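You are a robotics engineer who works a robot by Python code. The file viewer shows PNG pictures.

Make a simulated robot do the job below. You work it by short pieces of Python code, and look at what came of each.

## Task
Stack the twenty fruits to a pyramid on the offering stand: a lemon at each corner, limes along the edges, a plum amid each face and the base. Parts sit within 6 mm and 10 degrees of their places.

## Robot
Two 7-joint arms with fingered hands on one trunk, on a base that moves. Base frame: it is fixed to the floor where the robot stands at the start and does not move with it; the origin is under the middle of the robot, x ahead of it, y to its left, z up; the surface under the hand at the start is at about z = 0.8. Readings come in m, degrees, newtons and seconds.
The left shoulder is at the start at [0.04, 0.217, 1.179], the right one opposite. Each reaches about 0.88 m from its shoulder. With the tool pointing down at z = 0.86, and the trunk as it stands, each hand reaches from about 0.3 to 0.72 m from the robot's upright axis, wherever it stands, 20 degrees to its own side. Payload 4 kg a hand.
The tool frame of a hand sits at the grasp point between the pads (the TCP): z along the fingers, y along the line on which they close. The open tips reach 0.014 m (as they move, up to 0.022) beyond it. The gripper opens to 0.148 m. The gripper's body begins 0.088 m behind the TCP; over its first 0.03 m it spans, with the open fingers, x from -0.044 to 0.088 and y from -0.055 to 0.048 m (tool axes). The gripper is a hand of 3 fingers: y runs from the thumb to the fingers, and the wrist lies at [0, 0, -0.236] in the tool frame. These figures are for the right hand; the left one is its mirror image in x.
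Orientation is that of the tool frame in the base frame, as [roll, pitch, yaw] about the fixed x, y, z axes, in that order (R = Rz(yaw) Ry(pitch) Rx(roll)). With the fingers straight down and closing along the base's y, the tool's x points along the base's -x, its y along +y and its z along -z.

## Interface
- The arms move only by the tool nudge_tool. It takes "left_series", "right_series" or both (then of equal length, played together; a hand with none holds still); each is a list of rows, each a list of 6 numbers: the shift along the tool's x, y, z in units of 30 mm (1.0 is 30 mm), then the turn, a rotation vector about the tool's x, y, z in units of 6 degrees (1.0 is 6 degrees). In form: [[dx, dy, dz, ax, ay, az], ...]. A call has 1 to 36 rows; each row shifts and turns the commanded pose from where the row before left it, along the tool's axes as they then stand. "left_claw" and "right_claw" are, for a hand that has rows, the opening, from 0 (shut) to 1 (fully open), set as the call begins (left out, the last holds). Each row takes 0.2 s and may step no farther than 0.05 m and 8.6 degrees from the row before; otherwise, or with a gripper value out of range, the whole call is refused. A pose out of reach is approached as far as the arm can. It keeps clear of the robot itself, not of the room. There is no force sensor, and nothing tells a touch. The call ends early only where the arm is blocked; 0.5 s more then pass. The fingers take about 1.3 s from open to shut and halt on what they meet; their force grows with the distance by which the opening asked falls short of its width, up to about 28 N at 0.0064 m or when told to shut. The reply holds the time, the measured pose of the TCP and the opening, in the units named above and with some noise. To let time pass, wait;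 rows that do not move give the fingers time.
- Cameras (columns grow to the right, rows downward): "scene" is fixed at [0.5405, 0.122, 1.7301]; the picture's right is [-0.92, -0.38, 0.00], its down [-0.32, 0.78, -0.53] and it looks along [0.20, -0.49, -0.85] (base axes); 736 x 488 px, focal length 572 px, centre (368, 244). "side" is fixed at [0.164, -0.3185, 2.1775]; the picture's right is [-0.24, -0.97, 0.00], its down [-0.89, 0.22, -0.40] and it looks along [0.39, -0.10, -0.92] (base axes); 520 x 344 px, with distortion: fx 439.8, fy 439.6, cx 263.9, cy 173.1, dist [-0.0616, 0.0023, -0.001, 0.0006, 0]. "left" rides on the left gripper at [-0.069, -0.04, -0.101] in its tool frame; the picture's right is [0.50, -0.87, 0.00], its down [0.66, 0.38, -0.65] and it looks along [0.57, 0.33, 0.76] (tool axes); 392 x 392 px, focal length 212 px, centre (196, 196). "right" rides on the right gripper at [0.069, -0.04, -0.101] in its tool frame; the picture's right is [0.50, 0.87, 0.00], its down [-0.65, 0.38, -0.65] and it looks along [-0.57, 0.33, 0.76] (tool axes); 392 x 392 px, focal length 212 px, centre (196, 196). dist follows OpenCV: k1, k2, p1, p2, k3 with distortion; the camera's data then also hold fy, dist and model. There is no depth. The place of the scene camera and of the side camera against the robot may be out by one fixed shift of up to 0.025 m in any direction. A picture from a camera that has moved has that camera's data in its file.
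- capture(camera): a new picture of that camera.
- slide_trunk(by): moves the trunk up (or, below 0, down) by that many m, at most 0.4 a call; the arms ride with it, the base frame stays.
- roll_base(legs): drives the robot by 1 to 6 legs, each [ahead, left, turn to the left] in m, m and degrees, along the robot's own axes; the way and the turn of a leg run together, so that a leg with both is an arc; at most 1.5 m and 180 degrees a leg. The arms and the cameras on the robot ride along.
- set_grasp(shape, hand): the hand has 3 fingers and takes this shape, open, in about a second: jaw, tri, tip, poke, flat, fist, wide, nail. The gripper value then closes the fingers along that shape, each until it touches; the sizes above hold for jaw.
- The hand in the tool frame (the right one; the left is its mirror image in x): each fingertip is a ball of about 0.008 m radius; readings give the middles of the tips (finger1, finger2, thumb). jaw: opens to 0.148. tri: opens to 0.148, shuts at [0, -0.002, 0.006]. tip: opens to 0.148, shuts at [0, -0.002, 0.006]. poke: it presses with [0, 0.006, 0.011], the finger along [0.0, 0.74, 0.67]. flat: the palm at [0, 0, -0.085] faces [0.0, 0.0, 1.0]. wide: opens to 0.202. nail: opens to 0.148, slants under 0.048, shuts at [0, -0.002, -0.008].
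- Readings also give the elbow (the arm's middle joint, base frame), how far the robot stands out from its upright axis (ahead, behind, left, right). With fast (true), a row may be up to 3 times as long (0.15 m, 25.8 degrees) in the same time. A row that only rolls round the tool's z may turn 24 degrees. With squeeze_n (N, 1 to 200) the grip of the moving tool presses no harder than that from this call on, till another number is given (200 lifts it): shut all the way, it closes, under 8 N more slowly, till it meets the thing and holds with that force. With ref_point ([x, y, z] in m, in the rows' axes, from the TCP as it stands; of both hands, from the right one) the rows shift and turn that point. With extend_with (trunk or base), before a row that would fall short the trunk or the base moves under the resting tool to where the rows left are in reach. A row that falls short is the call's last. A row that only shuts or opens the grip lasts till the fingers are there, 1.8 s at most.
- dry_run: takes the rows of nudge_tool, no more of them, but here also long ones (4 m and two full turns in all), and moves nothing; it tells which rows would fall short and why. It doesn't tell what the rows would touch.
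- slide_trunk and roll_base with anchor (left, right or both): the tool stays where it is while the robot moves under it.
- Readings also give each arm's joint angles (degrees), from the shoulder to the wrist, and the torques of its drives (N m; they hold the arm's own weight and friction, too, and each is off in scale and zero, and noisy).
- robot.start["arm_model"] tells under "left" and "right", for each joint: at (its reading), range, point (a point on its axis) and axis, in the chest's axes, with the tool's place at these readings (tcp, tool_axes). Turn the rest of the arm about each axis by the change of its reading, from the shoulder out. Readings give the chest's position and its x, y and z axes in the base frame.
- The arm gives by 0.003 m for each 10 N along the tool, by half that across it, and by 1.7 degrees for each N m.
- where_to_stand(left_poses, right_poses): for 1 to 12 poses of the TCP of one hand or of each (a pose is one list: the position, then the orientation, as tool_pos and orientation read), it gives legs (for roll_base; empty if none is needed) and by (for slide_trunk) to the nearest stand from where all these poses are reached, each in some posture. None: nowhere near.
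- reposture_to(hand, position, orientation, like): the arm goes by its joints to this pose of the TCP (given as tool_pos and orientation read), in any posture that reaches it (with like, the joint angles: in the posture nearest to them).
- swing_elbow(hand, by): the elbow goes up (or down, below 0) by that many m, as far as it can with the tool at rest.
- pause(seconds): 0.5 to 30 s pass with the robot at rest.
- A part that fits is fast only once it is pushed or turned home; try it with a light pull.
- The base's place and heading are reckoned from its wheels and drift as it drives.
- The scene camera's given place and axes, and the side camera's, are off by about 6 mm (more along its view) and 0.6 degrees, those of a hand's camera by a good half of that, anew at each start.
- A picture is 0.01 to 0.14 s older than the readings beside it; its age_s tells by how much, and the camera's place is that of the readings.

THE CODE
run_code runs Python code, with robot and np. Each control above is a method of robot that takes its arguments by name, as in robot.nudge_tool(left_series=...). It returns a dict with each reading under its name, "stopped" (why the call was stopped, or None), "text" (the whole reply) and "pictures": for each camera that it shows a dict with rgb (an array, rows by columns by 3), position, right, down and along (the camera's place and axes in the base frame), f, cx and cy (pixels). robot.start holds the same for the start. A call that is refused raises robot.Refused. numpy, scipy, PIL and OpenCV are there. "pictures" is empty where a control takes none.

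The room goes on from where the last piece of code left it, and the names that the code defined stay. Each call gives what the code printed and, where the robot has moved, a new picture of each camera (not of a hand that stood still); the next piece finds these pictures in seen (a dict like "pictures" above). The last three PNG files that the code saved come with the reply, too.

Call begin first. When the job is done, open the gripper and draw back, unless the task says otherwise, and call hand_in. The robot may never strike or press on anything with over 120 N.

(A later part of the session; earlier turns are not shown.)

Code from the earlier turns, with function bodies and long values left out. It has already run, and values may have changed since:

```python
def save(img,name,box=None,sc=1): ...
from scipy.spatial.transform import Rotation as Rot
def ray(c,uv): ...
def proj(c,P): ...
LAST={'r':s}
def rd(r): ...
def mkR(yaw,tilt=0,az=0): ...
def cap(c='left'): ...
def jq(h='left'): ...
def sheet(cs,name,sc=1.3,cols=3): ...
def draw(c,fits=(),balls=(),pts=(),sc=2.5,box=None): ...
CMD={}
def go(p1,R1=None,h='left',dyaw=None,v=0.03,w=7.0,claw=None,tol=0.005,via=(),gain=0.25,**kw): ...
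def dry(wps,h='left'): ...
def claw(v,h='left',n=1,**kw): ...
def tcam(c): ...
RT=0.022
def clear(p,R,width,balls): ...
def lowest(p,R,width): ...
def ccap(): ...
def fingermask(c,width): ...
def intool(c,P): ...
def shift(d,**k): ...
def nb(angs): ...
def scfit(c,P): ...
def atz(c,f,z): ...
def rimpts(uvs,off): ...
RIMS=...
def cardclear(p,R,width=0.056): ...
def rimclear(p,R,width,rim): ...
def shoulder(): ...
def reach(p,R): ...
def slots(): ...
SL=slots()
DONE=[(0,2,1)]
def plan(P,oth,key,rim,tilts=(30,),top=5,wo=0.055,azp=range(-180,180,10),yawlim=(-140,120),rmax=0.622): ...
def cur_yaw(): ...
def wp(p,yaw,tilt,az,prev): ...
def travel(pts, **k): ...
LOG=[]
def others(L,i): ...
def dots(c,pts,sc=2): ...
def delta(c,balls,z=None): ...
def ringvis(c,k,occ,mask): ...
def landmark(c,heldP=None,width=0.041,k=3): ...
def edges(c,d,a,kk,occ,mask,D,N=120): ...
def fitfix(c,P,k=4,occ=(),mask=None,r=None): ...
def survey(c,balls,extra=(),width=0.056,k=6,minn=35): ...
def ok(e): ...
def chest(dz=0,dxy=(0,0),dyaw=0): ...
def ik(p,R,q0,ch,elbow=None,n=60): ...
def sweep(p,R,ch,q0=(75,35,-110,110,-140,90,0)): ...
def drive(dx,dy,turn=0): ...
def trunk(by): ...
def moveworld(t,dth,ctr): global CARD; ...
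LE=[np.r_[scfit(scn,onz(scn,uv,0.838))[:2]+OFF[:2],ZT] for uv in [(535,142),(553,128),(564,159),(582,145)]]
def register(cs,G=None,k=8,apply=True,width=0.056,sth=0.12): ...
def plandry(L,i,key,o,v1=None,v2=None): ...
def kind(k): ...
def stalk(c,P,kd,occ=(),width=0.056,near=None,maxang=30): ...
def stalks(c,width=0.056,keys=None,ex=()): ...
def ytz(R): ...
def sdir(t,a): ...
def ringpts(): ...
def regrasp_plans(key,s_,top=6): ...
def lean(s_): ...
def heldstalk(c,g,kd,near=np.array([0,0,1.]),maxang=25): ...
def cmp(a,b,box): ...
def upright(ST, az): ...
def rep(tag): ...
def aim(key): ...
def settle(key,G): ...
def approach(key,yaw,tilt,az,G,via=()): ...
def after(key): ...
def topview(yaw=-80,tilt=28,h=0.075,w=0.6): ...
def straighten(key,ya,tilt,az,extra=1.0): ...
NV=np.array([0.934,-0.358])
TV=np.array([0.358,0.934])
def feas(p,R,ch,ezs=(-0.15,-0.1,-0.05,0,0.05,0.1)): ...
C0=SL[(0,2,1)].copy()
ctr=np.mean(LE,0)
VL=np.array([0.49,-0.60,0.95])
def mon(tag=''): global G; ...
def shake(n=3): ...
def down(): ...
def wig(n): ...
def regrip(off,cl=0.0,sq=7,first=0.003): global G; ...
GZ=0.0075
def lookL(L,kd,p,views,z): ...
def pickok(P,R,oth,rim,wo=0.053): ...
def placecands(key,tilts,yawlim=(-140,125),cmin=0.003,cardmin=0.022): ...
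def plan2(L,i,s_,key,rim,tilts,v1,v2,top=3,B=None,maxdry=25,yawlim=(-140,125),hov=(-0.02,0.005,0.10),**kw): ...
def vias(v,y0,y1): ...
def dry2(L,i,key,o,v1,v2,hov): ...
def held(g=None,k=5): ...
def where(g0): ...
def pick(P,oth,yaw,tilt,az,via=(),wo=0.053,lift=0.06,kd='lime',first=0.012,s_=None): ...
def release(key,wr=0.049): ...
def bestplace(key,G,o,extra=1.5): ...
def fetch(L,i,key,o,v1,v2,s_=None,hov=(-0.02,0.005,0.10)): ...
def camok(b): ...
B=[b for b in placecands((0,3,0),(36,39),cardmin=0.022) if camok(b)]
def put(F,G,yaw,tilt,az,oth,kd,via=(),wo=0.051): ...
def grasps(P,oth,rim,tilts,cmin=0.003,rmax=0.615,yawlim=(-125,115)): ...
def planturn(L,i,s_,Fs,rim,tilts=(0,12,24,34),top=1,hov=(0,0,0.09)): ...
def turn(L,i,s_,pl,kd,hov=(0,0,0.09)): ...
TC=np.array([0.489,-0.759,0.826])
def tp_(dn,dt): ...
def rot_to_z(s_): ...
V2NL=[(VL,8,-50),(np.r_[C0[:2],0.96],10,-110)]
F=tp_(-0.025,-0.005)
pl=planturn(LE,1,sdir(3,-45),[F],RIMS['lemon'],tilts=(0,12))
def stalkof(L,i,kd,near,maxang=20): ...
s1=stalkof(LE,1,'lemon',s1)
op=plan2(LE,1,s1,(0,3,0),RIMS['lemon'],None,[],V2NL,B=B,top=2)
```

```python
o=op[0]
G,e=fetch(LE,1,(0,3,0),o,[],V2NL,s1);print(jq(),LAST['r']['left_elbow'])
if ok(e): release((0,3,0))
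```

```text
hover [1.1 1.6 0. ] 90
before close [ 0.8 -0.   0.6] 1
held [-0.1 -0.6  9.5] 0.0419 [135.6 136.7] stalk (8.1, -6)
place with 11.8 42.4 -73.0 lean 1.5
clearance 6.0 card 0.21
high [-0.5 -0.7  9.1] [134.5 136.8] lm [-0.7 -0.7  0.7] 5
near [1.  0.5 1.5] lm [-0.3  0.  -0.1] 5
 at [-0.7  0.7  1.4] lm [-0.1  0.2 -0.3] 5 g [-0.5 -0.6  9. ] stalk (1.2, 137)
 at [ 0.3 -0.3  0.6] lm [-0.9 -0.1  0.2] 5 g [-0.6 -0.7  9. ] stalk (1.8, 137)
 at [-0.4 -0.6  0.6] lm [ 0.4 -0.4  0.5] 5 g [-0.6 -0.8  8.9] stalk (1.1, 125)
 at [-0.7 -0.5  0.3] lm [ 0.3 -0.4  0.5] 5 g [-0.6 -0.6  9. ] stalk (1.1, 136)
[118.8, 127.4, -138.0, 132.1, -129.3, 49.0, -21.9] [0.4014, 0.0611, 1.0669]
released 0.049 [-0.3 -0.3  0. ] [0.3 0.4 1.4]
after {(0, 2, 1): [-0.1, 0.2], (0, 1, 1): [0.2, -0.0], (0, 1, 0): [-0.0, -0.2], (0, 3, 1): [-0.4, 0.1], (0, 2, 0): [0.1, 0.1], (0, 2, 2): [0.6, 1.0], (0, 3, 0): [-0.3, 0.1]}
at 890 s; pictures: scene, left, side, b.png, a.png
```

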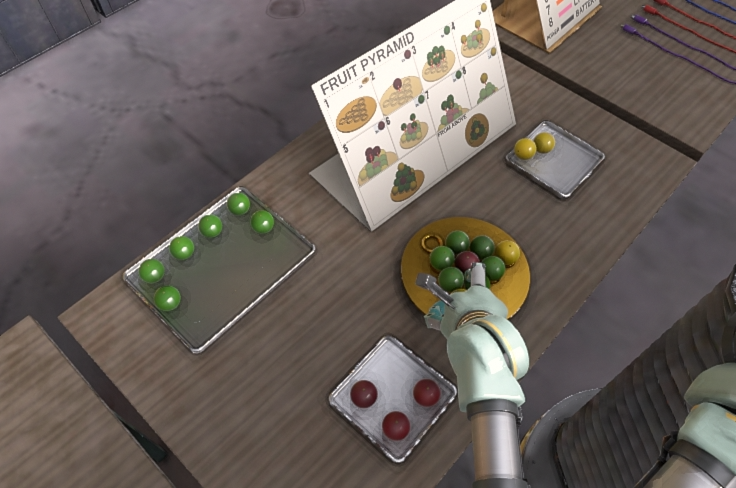

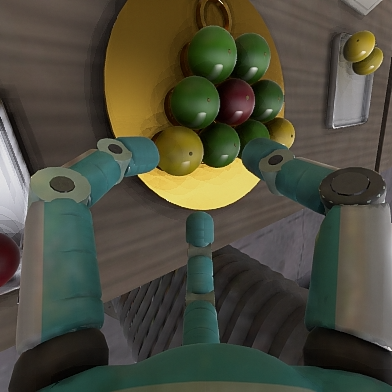

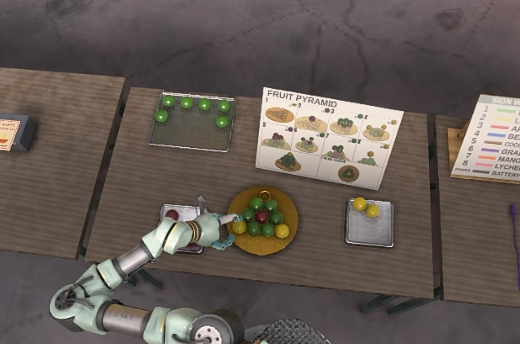

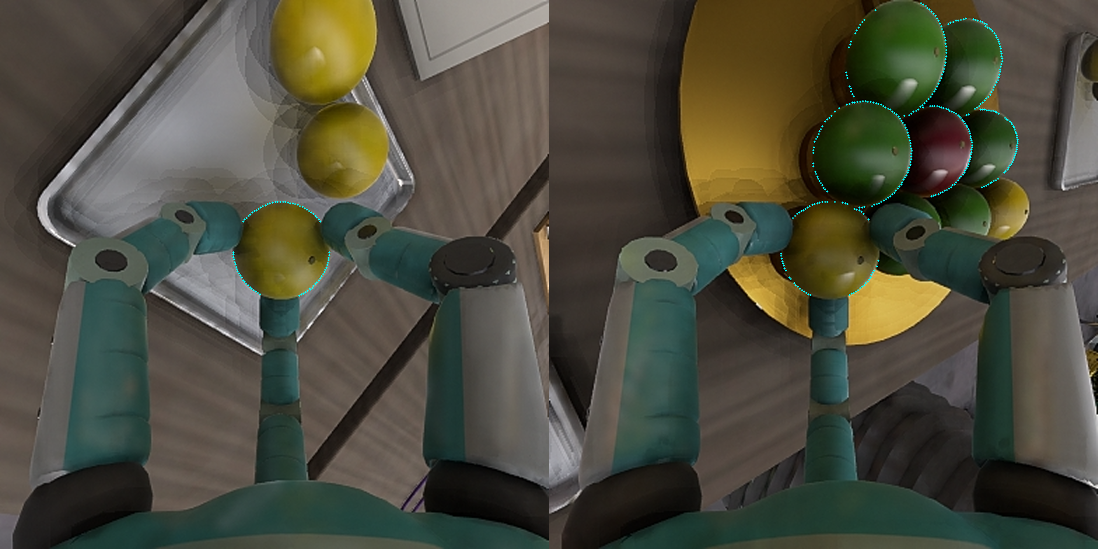

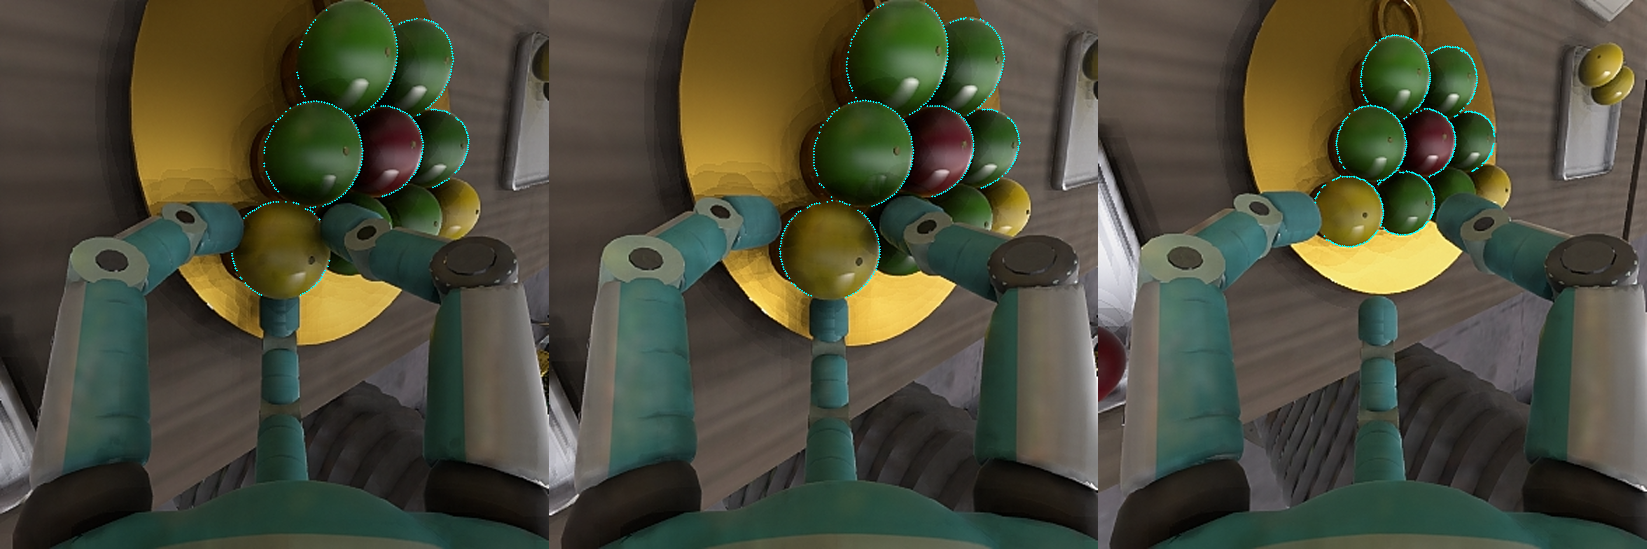

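```python
travel([(np.r_[C0[:2],0.96],10,10,-110),(VL,50,8,-90)])
M=(LE[0]+LE[2])/2;cs=[]
for p,y,t,a in ((M+[0,0.02,0.065],100,28,-110),(M+[-0.01,-0.01,0.075],0,5,0),(M+[-0.02,-0.02,0.065],-90,25,60),(M+[-0.02,0,0.065],-140,25,10)):
    R=mkR(y,t,a);print(round(cardclear(p,R,0.075),3),round(clear(p,R,0.075,[LE[0],LE[2]]),3))
    if cardclear(p,R,0.075)<0.02: continue
    travel([(p,y,t,a)],claw=0.5);rd(robot.pause(seconds=0.5));c=ccap();c['fs']=survey(c,LE,(),0.074,k=6);cs.append(c)
    for i in (0,2):
        f=c['fs'][i];r=stalk(c,f['P'] if f else LE[i],'lemon',others(LE,i),0.074);print('  ',i,r and (lean(r[0]),round(float(r[1]),3),np.round(r[2])))
sheet([draw(c,c['fs'],sc=3,box=(70,50,320,260)) for c in cs],'a.png',1,2)
```

```text
0.06 0.027
   0 ((72.3, 55), 0.091, array([230.,  85.]))
   2 ((113.0, 81), 0.139, array([188., 114.]))
0.079 0.044
   0 ((62.2, -141), 0.052, array([184., 146.]))
   2 ((65.6, 47), 0.061, array([191., 146.]))
0.062 0.038
Traceback (most recent call last):
  File "code85", line 7, in <module>
    travel([(p,y,t,a)],claw=0.5);rd(robot.pause(seconds=0.5));c=ccap();c['fs']=survey(c,LE,(),0.074,k=6);cs.append(c)
    ~~~~~~^^^^^^^^^^^^^^^^^^^^^^
  File "code26", line 9, in travel
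    if not t.startswith('every row'): raise RuntimeError(t)
                                      ^^^^^^^^^^^^^^^^^^^^^
RuntimeError: left hand would fall short: row 4 (row 4: the arm is stretched; short by 0.004 m and 23.0 degrees; no clear posture reaches the last pose from here; it does with the base 0.1 m ahead and 0.0 to the left; it does with the tool turned by [-20.0, -19.0, -12.0] degrees about the base axes; with extend_with the robot looks for a place from which the rows are in reach)
left fingertips at the last pose, as now bent (base frame): [[0.543, -0.811, 0.877], [0.539, -0.739, 0.905], [0.476, -0.772, 0.877]]
at 903 s; pictures: scene, left, side
```

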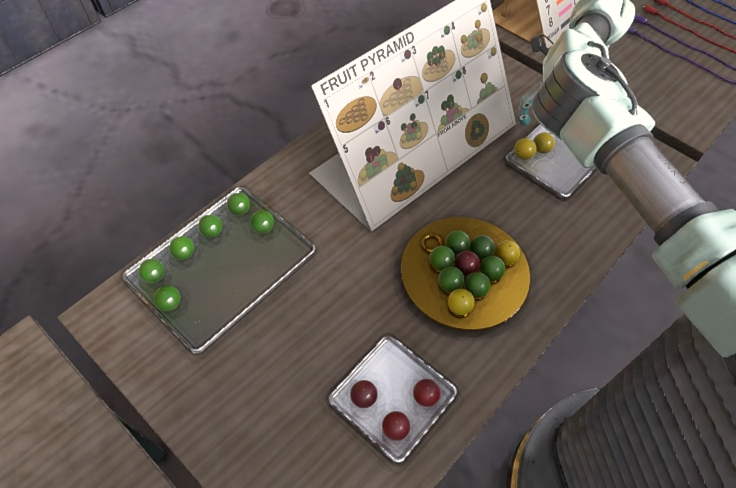

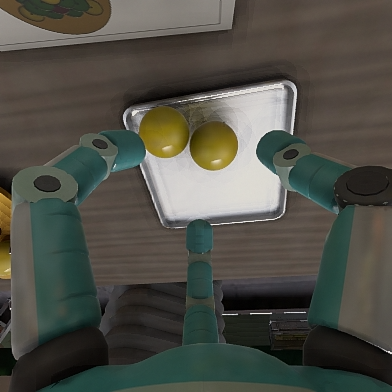

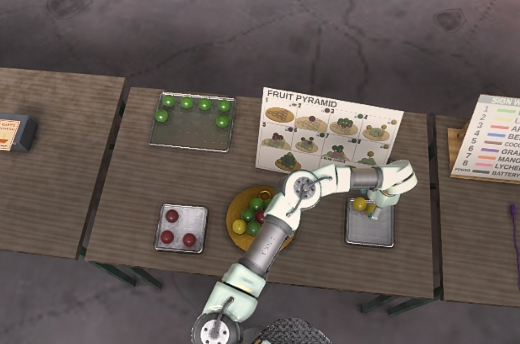

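```python
sheet([draw(cs[0],sc=4,box=(120,30,310,220)),draw(cs[1],sc=4,box=(100,50,290,240))],'a.png',1,2)
print([proj(cs[0],LE[i]) for i in (0,2)])
```

```text
[array([[220.6867, 103.3197]]), array([[193.8566, 137.1496]])]
at 903 s; pictures: a.png
```

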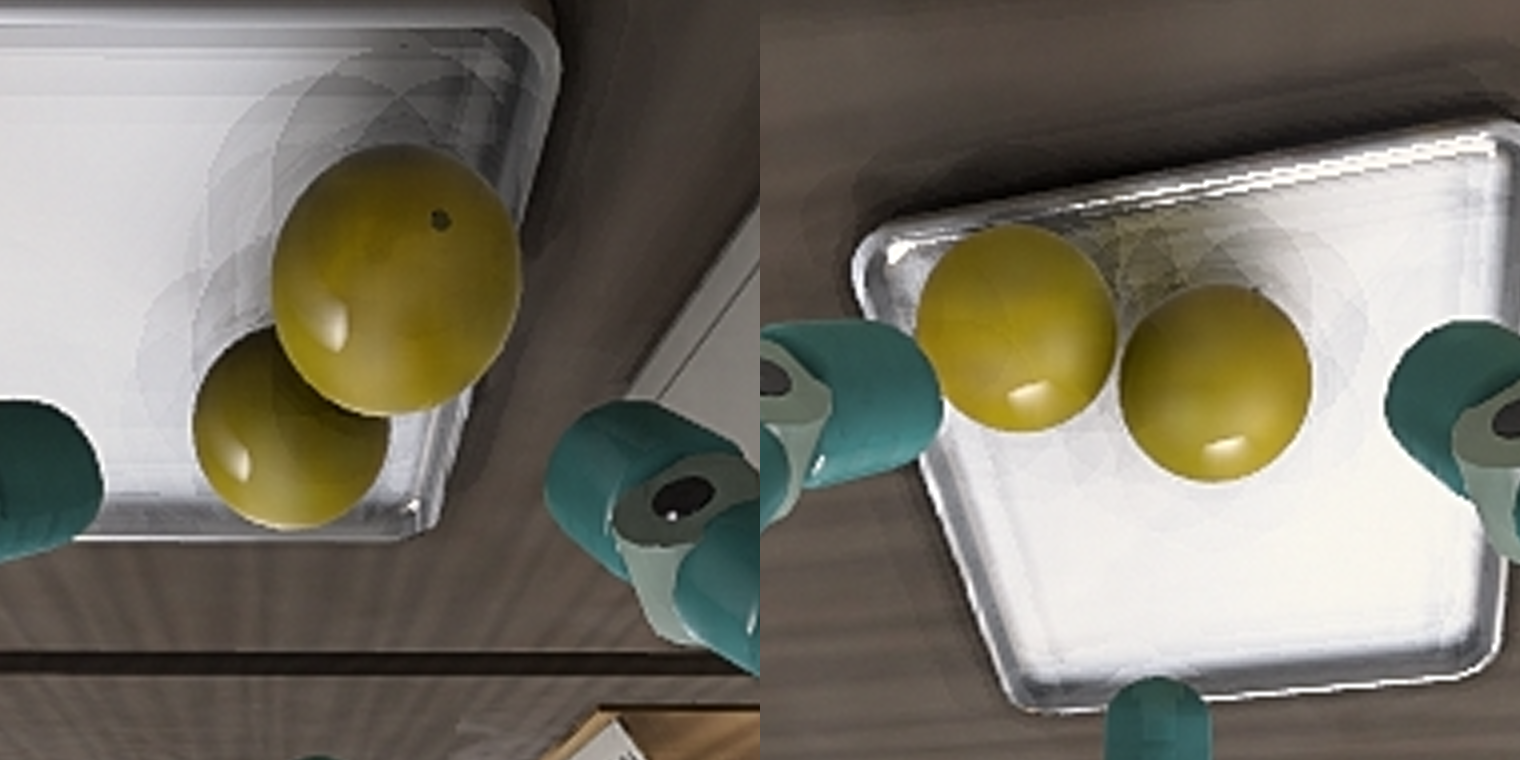

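```python
c=cs[1];P=c['fs'][2]['P'];d=ray(c,(223.3,123.0));v=P-c['position'];b=d@v;t=b-np.sqrt(max(0,RT**2-(v@v-b*b)))*0.7
s2=c['position']+d*t-P;s2/=np.linalg.norm(s2);print(lean(s2));s0=sdir(72.3,55)
for i in (0,2): LE[i]=np.r_[np.mean([atz(c,c['fs'][i],0.826)[:2] for c in cs if c['fs'][i]],0),0.826]
pl=planturn(LE,2,s2,[tp_(-0.015,-0.015),tp_(-0.005,-0.01)],RIMS['lemon'],tilts=(0,12,24,34))
s2=turn(LE,2,s2,pl,'lemon')
s2=stalkof(LE,2,'lemon',s2,25)
```

```text
(97.4, -49)
turn 104 lean left 68.0 [  0.0063 -45.       0.       0.    ] [  0.0045 -55.      34.     -30.    ] [ 0.4696 -0.7676  0.826 ] failed 0
hover [-1.5 -0.7  0. ] 81
before close [ 0.3  0.1 -0.6] 2
held [-0.3 -0.   7.6] 0.0411 [134.  135.5] stalk (89.1, -50)
put 0.2 moved [ 0.6 -0.3  0. ]
now [ 0.4703 -0.7662  0.826 ] (60.3, -65)
stalk ((48.2, -39), 0.007)
at 926 s; pictures: scene, left, side, a.png
```

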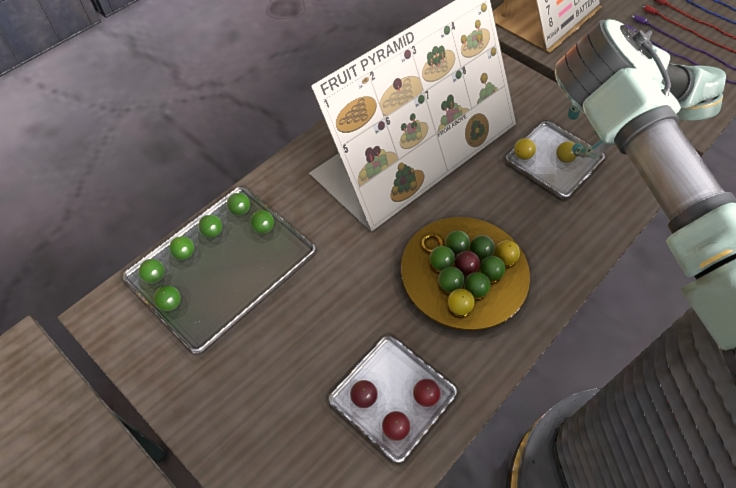

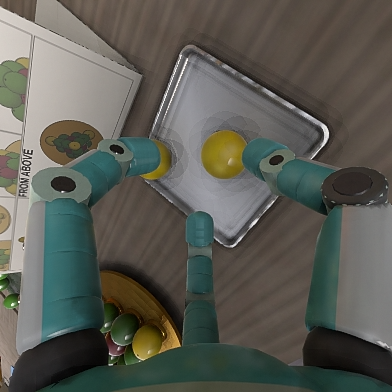

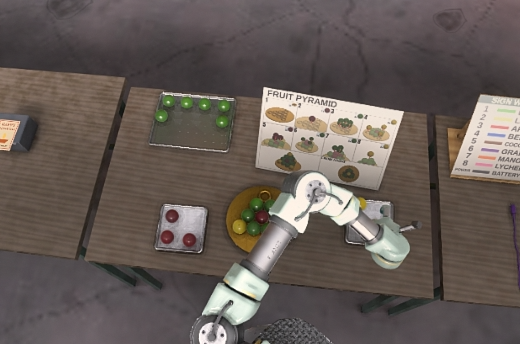

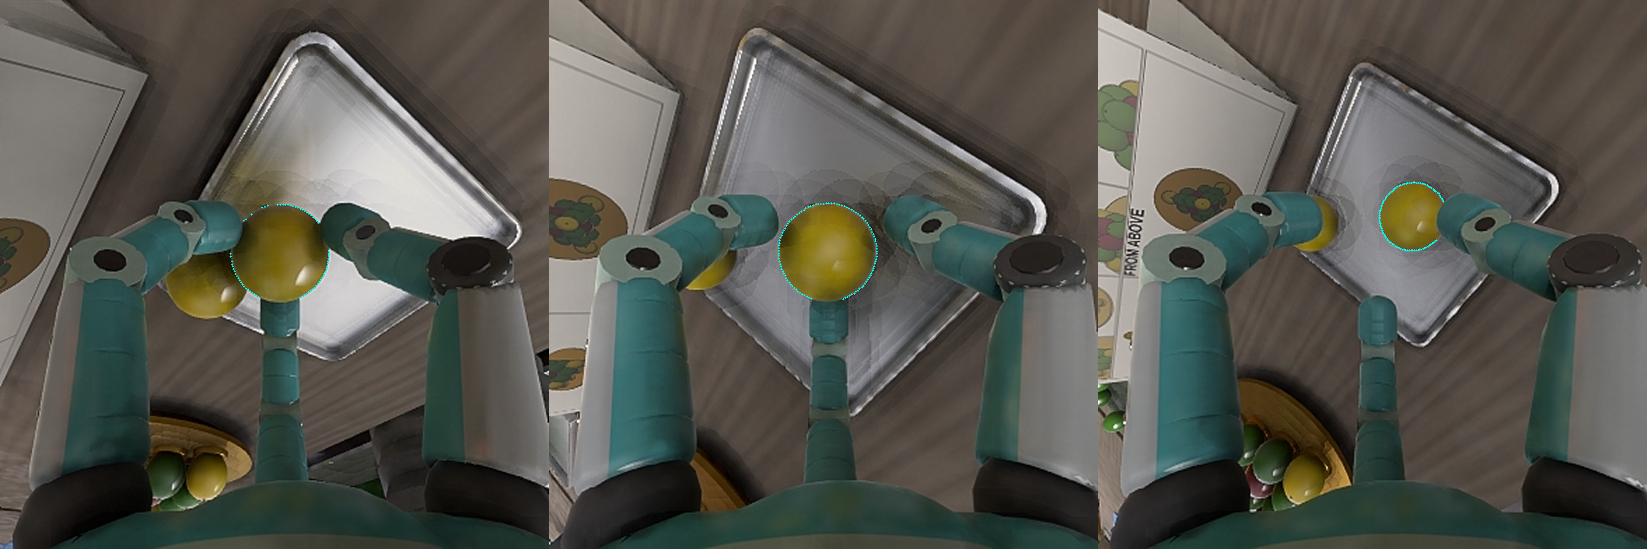

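```python
def findstalk(L,i,kd,views):
    best=None;ims=[]
    for y,t,a in views:
        R=mkR(y,t,a);travel([(L[i]-R@[0,0,0.055],y,t,a)],claw=0.5);rd(robot.pause(seconds=0.5));c=ccap();f=survey(c,[L[i]],others(L,i),0.074,k=6)[0]
        r=stalk(c,f['P'],kd,others(L,i),0.074);print((y,t,a),lean(r[0]),round(float(r[1]),3));u=f['cuv'].astype(int)
        ims.append(draw(c,pts=[f['P']+RT*r[0]*1.0],sc=4,box=(u[0]-50,u[1]-50,u[0]+50,u[1]+50)))
        if best is None or r[1]>best[1]: best=r
    sheet(ims,'b.png',1,len(ims));return best[0]
s2=findstalk(LE,2,'lemon',[(-35,0,0),(-90,5,60),(20,0,0)])
```

```text
(-35, 0, 0) (89.0, -61) 0.12
(-90, 5, 60) (37.8, 0) 0.037
(20, 0, 0) (79.0, -56) 0.069
at 937 s; pictures: scene, left, side, b.png
```

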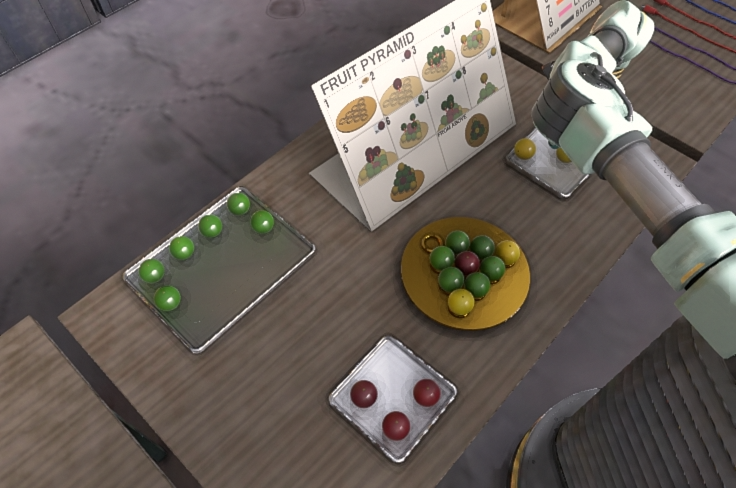

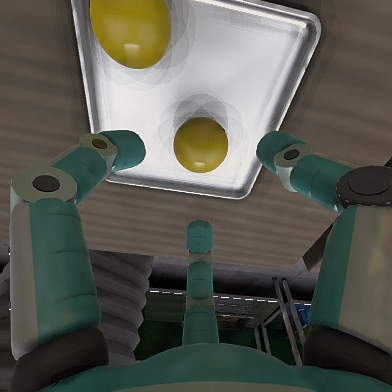

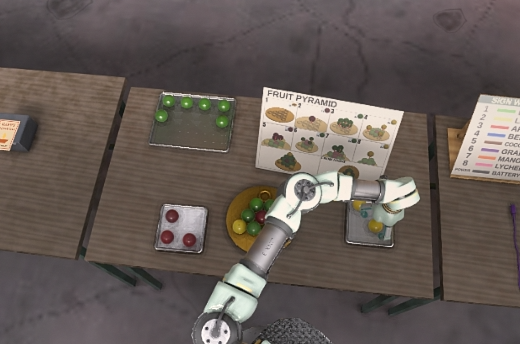

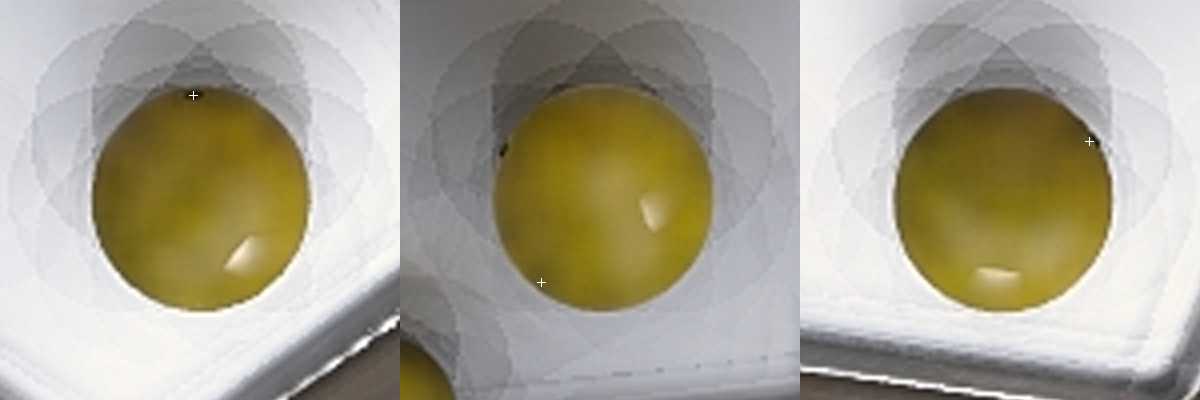

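```python
s2=sdir(91,-60)
pl=planturn(LE,2,s2,[tp_(-0.012,-0.012),tp_(-0.003,-0.008)],RIMS['lemon'],tilts=(0,12,24,34))
s2=turn(LE,2,s2,pl,'lemon')
s2=stalkof(LE,2,'lemon',s2,20)
for gz in (0.0075,0.0095):
    GZ=gz;B0=[b for b in placecands((0,0,0),(30,33,36,39,42),cmin=0.0025,cardmin=0.02)]
    print(gz,len(B0))
    for b in B0[:10]:
        R=mkR(*b[1:4]);T=SL[(0,0,0)]
        print(np.round(b,4),camok(b),dry([(VL,mkR(b[1]/2,5,-90),b[1]/2-cur_yaw()),(T+[-0.03,0,0.09],mkR(b[1],15,b[3])),(T-R@[0,0,GZ]+[0,0,0.03],R),(T-R@[0,0,GZ],R)])[:80].split('\n')[0])
GZ=0.0075
```

```text
turn 661 lean left 51.2 [   0.0122   25.       12.     -180.    ] [  0.006  15.     34.    -75.   ] [ 0.4735 -0.7659  0.826 ] failed 0
hover [0.5 0.2 0. ] 90
before close [ 0.4 -0.4  0. ] 0
held [-0.  -0.5  6.8] 0.0427 [133.5 134.7] stalk None
put 0.3 moved [ 0.1 -0.1  0. ]
now [ 0.4747 -0.7656  0.826 ] (51.1, -68)
stalk ((48.8, -70), 0.108)
0.0075 15
[   0.0042 -100.       42.     -170.        0.0217] True left hand would fall short: row 7, 8 (row 7: joint 7 at its end (1 is at the sho
[   0.0034  -95.       42.     -170.        0.0217] True left hand would fall short: row 7, 8 (row 7: joint 7 at its end (1 is at the sho
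[   0.0034 -100.       42.     -165.        0.0338] True left hand would fall short: row 7, 8 (row 7: joint 7 at its end (1 is at the sho
[   0.0026 -105.       36.     -180.        0.0228] True left hand would fall short: row 7, 8 (row 7: joint 7 at its end (1 is at the sho
[   0.0031  -95.       42.     -165.        0.0338] True left hand would fall short: row 7, 8 (row 7: joint 7 at its end (1 is at the sho
[   0.0026 -100.       39.     -170.        0.0296] True left hand would fall short: row 7, 8 (row 7: joint 7 at its end (1 is at the sho
[   0.0028  -90.       42.     -170.        0.0217] True left hand would fall short: row 7, 8 (row 7: joint 7 at its end (1 is at the sho
[   0.0027  -70.       42.     -170.        0.0217] True every row is in reach
[   0.0027   50.       42.     -170.        0.0217] False every row is in reach
[   0.0026  -90.       42.     -165.        0.0338] True left hand would fall short: row 7, 8 (row 7: joint 7 at its end (1 is at the sho
0.0095 60
[   0.0056 -100.       42.     -170.        0.0219] True left hand would fall short: row 7, 8 (row 7: joint 7 at its end (1 is at the sho
[   0.0054  -95.       42.     -170.        0.0219] True left hand would fall short: row 7, 8 (row 7: joint 7 at its end (1 is at the sho
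[   0.005   -95.       42.     -165.        0.0341] True left hand would fall short: row 7, 8 (row 7: joint 7 at its end (1 is at the sho
[   0.0045 -100.       39.     -170.        0.0296] True left hand would fall short: row 7, 8 (row 7: joint 7 at its end (1 is at the sho
[   0.0048  -90.       42.     -170.        0.0219] True left hand would fall short: row 7, 8 (row 7: joint 7 at its end (1 is at the sho
[   0.0046  -90.       42.     -165.        0.0341] True left hand would fall short: row 7, 8 (row 7: joint 7 at its end (1 is at the sho
[   0.0045  -75.       42.     -170.        0.0219] True every row is in reach
[   0.0045   45.       42.     -170.        0.0219] False every row is in reach
[   0.0045  -95.       42.     -160.        0.0471] True left hand would fall short: row 7, 8 (row 7: joint 7 at its end (1 is at the sho
[   0.0045  -75.       42.     -165.        0.0341] True every row is in reach
at 958 s; pictures: scene, left, side, a.png
```

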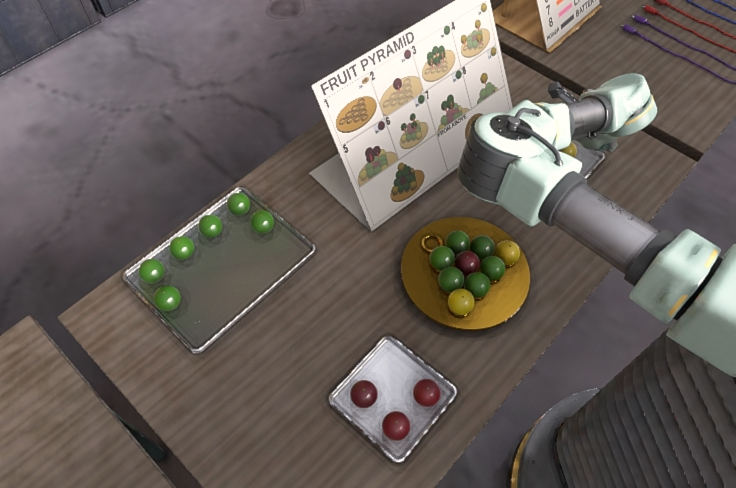

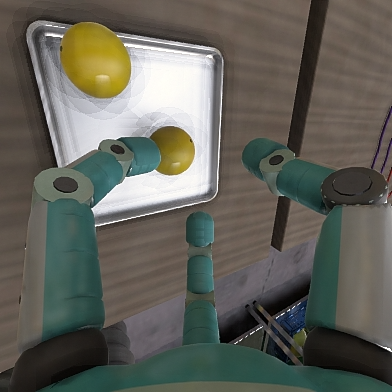

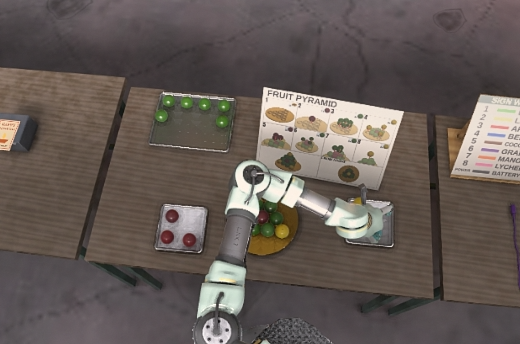

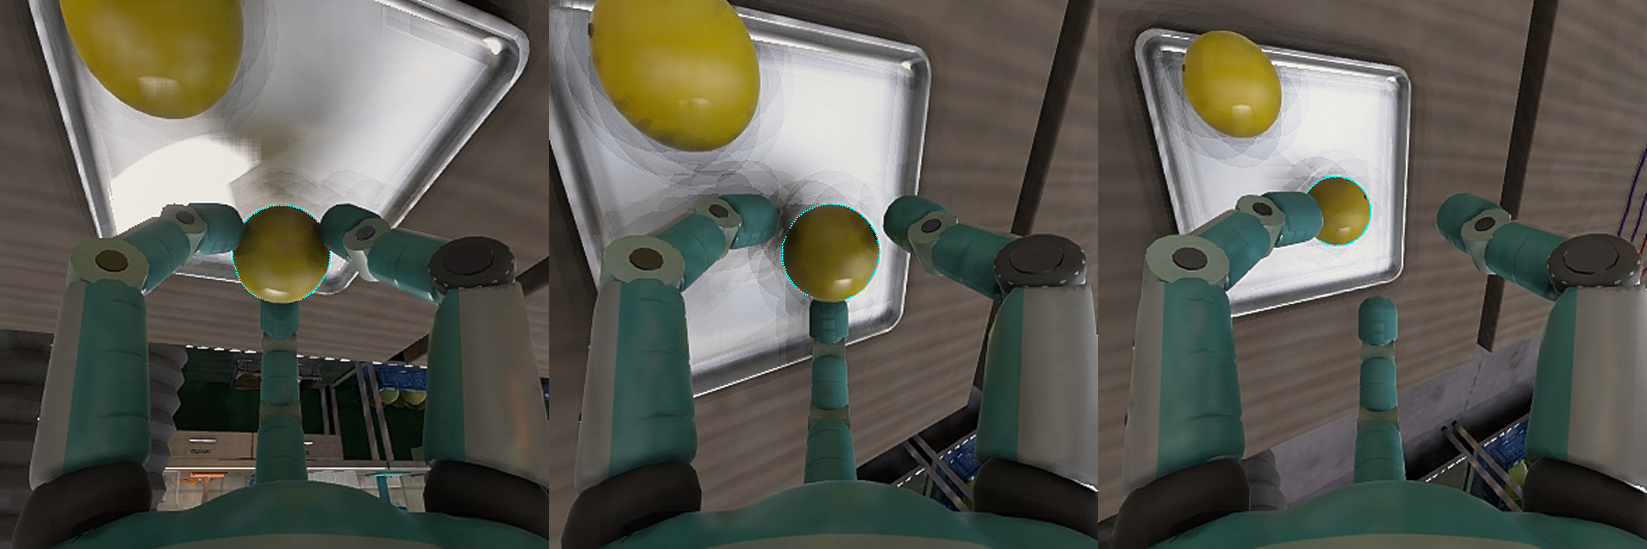

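```python
GZ=0.0087
B0=[b for b in placecands((0,0,0),(36,39,42),yawlim=(-80,165),cmin=0.003,cardmin=0.03) if camok(b)]
V2F=[(VL,8,-50),(np.r_[C0[:2]+[-0.01,0.01],0.96],15,-130)]
op=plan2(LE,2,s2,(0,0,0),RIMS['lemon'],None,[],V2F,B=B0,top=4)
```

```text
19 place 18 combos 0 failed 
   {'ya': -116.6, 'ta': 9.2, 'aa': 85.2, 'ca': 6.0, 'yb': 145, 'tilt': 42, 'ab': -165, 'cb': 4.2, 'card': 0.034}
   {'ya': 23.4, 'ta': 9.2, 'aa': 85.2, 'ca': 6.0, 'yb': -75, 'tilt': 42, 'ab': -165, 'cb': 3.7, 'card': 0.034}
   {'ya': -121.6, 'ta': 9.2, 'aa': 85.2, 'ca': 6.0, 'yb': 140, 'tilt': 42, 'ab': -165, 'cb': 4.0, 'card': 0.034}
   {'ya': 14.8, 'ta': 8.3, 'aa': 105.8, 'ca': 6.0, 'yb': -75, 'tilt': 42, 'ab': -160, 'cb': 3.5, 'card': 0.046}
at 958 s; pictures: scene, side
```

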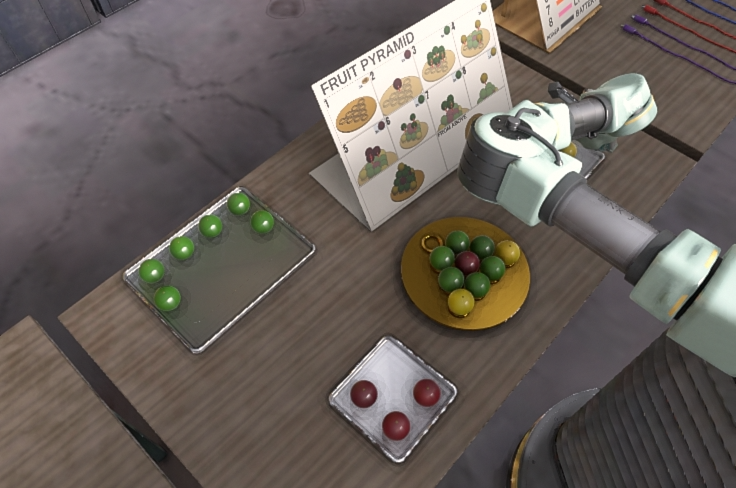

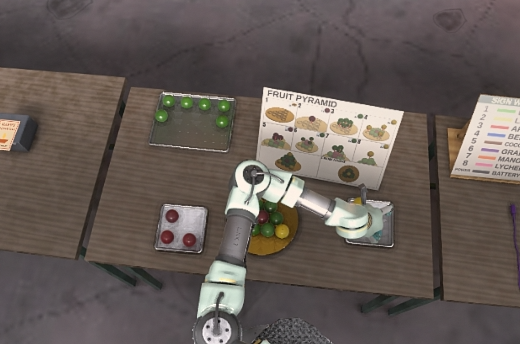

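```python
o=op[0];key=(0,0,0);a=(o['ya'],o['ta'],o['aa'])
G=pick(LE[2],others(LE,2),*a,via=[(LE[2]+[-0.02,0.005,0.10],)+a],kd='lemon',s_=s2);LE[2]=None
y,t,az,ln=bestplace(key,G,o);print(y,t,az,ln);R=mkR(y,t,az)
print([round(cardclear(SL[key]-R@G+[0,0,h_],R),3) for h_ in (0,0.03,0.06)],round(cardclear(SL[key]-R@(G+[0,0,0.02]),R),3))
travel(vias(V2F,a[0],y)+[(SL[key]-R@G+[0,0,0.06],y,t,az)],v=0.02)
print(jq(),held(G)[2])
save(cap('side')['rgb'],'a.png',(170,90,370,260),5)
```

```text
hover [-0.7 -1.1  0. ] 78
before close [-0.8  0.1 -0.6] 3
held [ 0.7 -0.9  9.2] 0.0421 [137.  135.7] stalk (48.8, -75)
140.41298879109868 41.80406200990736 -175.31503797533438 1.5
[np.float64(0.011), np.float64(0.024), np.float64(0.038)] 0.01
[93.8, 56.8, -124.2, 48.9, -77.8, 120.8, 49.5] [-0.0003 -0.001   0.0087]
at 986 s; pictures: scene, left, side, a.png
```

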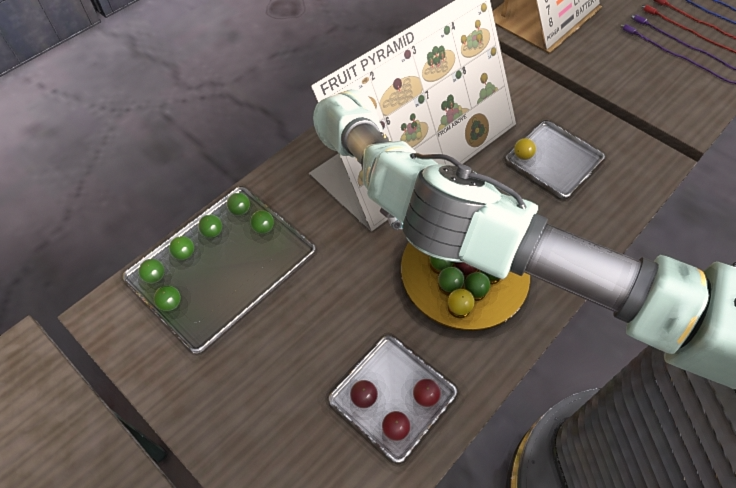

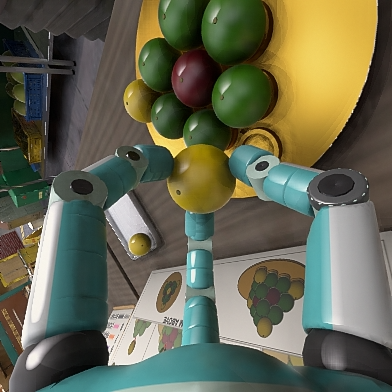

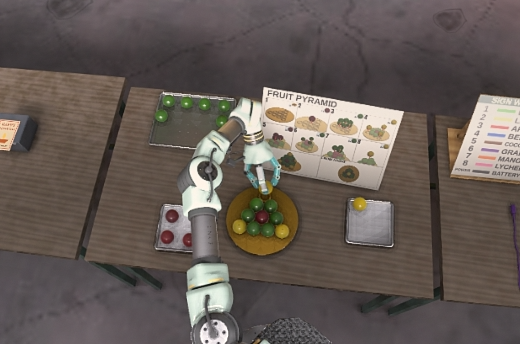

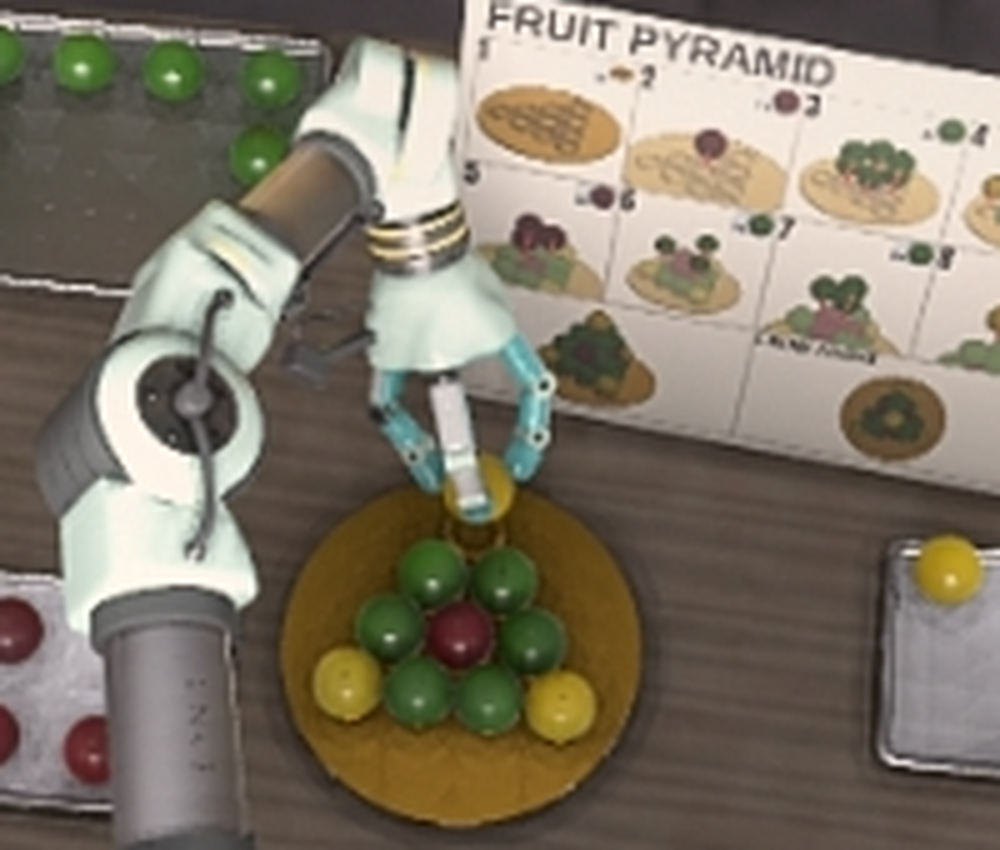

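```python
def bestplace(key,G,o,cardmin=0.026):
    nbs=[SL[k] for k in DONE];T=SL[key];res=[];st=LAST['st']
    for az in np.arange(o['ab']-9,o['ab']+10,3):
        for t in ([o['tilt']+d for d in (-4,-2,0,2,4)] if o['tilt']>4 else [0,2,4]):
            for y in np.arange(o['yb']-9,o['yb']+10,3):
                R=mkR(y,t,az);s_=R@st;want=sdir(1.5*(t>8),az+180);ln=np.degrees(np.arccos(min(1,s_@want)))
                if ln>5: continue
                cl=min(0.006,*[clear(T-R@G,R,w,nbs) for w in (0.042,0.049)])
                res.append((cl-max(0,ln-1.5)*5e-4-abs(az-o['ab'])*2e-5,float(y),float(t),float(az),round(float(ln),1)))
    for r in sorted(res,reverse=True):
        R=mkR(*r[1:4])
        if cardclear(T-R@G,R)>cardmin: return r[1:]
    raise RuntimeError('no orientation')
c,f,G=held(G);st=heldstalk(c,G,'lemon',maxang=12);print(lean(c['tR']@st[0]));LAST['st']=st[0]
y,t,az,ln=bestplace(key,G,o);print(y,t,az,ln)
e=approach(key,y,t,az,G)
if ok(e): release(key)
```

```text
(3.1, 7)
151.0 44.0 -165.0 3.9
clearance 3.7 card 0.029
high [-0.4 -1.   8.8] [134.4 136.4] lm [-0.5 -0.9  1.1] 6
near [ 0.4 -0.1  1. ] lm [ 0.4 -0.2 -0. ] 5
 at [ 1.  -0.3  1.1] lm [-0.3 -0.3  0. ] 5 g [-0.  -1.3  9.5] stalk (5.1, -14)
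 at [0.  0.2 1.4] lm [-0.2  0.2  0.2] 4 g [-0.7 -1.2  8.2] stalk (5.8, 17)
 at [-0.9 -0.1 -0.3] lm [ 0.2 -0.2  0.2] 5 g [-0.4 -1.3  9. ] stalk (5.3, 2)
released 0.0488 [0.  1.1 0. ] [-0.   1.  -0.1]
after {(0, 2, 1): [-0.1, 0.1], (0, 1, 1): [0.1, 0.3], (0, 1, 0): [0.0, 0.1], (0, 2, 0): [-0.0, -0.0], (0, 3, 2): [0.0, -0.0], (0, 2, 2): [0.4, -0.0], (0, 3, 3): [-0.1, -0.2], (0, 0, 0): [-0.1, 0.6]}
at 997 s; pictures: scene, left, side, a.png
```

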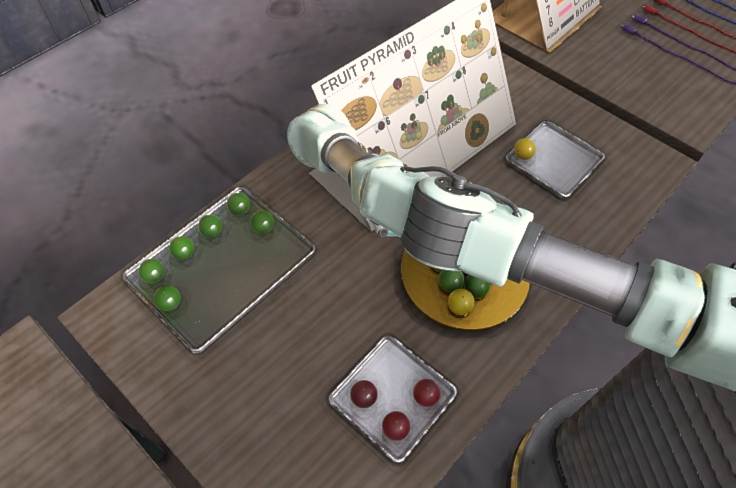

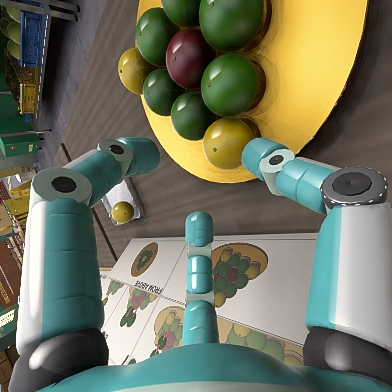

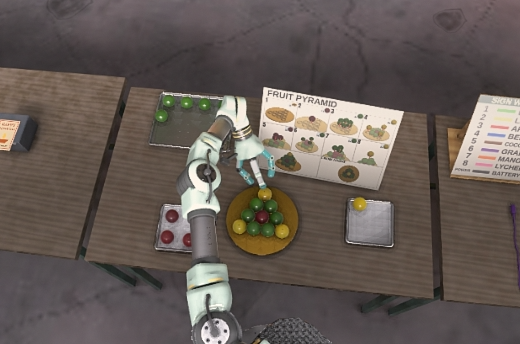

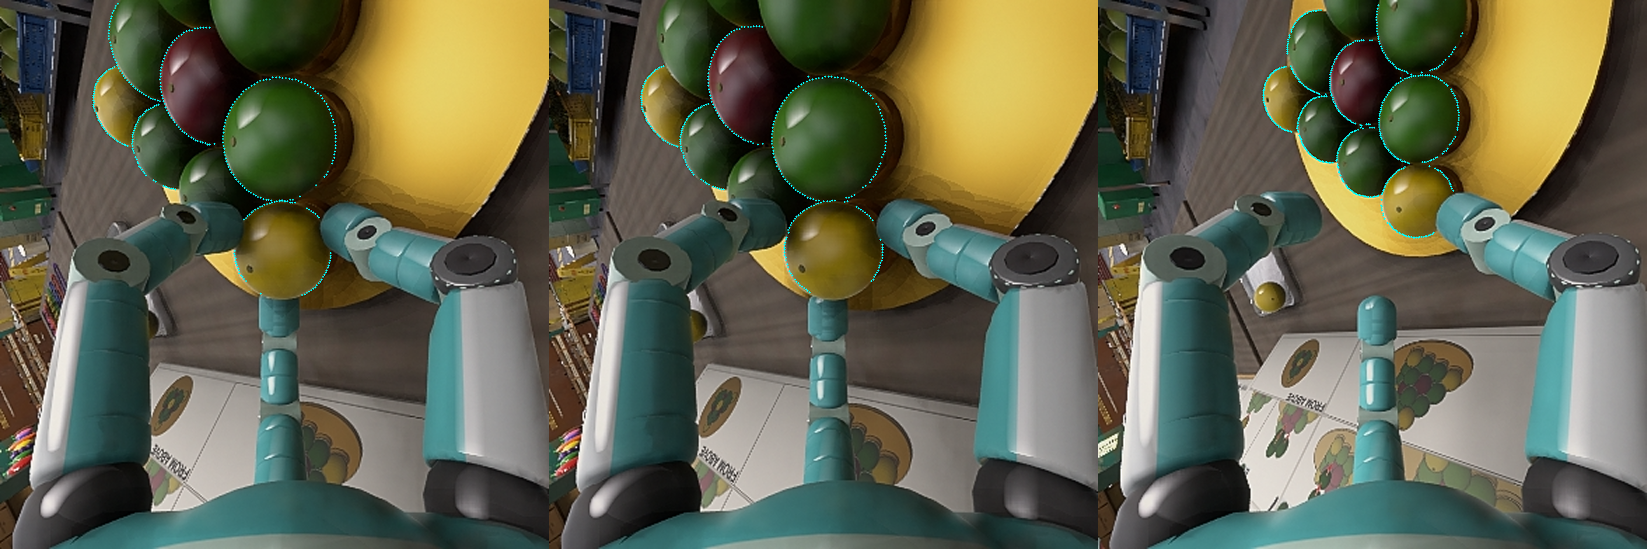

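```python
GZ=0.0075
travel([(np.r_[C0[:2],0.96],80,15,-130),(np.r_[C0[:2],0.96],0,15,-120)])
c=topview(h=0.095,w=0.8);TOP0=c
travel([(VL,-30,8,-50),(ctr+[0,0,0.11],0,10,-50)],claw=0.38)
pl=planturn(LE,0,s0,[tp_(-0.005,0.0),tp_(0,0.005)],RIMS['lemon'],tilts=(0,12,24,34))
s0=turn(LE,0,s0,pl,'lemon')
s0=stalkof(LE,0,'lemon',s0,20)
```

```text
pos {(0, 2, 1): [0.0, 0.2], (0, 1, 1): [0.5, -0.2], (0, 1, 0): [-0.3, 0.1], (0, 3, 1): [-0.7, -0.1], (0, 2, 0): [0.1, 0.2], (0, 3, 2): [0.1, 0.0], (0, 2, 2): [0.6, -0.3], (0, 3, 3): [0.4, -0.0], (0, 3, 0): [-0.7, 0.0], (0, 0, 0): [-0.1, 0.1]} lm [-0.3  0.1 -0.1]
stalks {(0, 2, 1): (5.4, 14, 0.053), (0, 1, 1): (5.3, 165, 0.049), (0, 1, 0): (7.5, -160, 0.038), (0, 3, 1): (9.6, -100, 0.033), (0, 2, 0): (0.8, 73, 0.04), (0, 3, 2): (2.2, 91, 0.041), (0, 2, 2): (2.4, 88, 0.039), (0, 3, 3): (2.5, -119, 0.102), (0, 3, 0): (1.2, 80, 0.106), (0, 0, 0): (5.9, 25, 0.092)}
turn 308 lean left 26.7 [   0.0041   95.       24.     -105.    ] [ 0.0031 85.     24.     30.    ] [ 0.4843 -0.7572  0.826 ] failed 0
hover [-0.2  0.7  0. ] 77
before close [ 0.2 -0.2  1.1] 4
held [-0.1 -0.6  8.2] 0.0423 [134.8 135.6] stalk (71.3, 55)
put -0.4 moved [0.4 0.2 0. ]
now [ 0.4839 -0.7565  0.826 ] (25.5, 47)
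stalk ((26.6, 49), 0.099)
at 1041 s; pictures: scene, left, side, b.png, a.png
```

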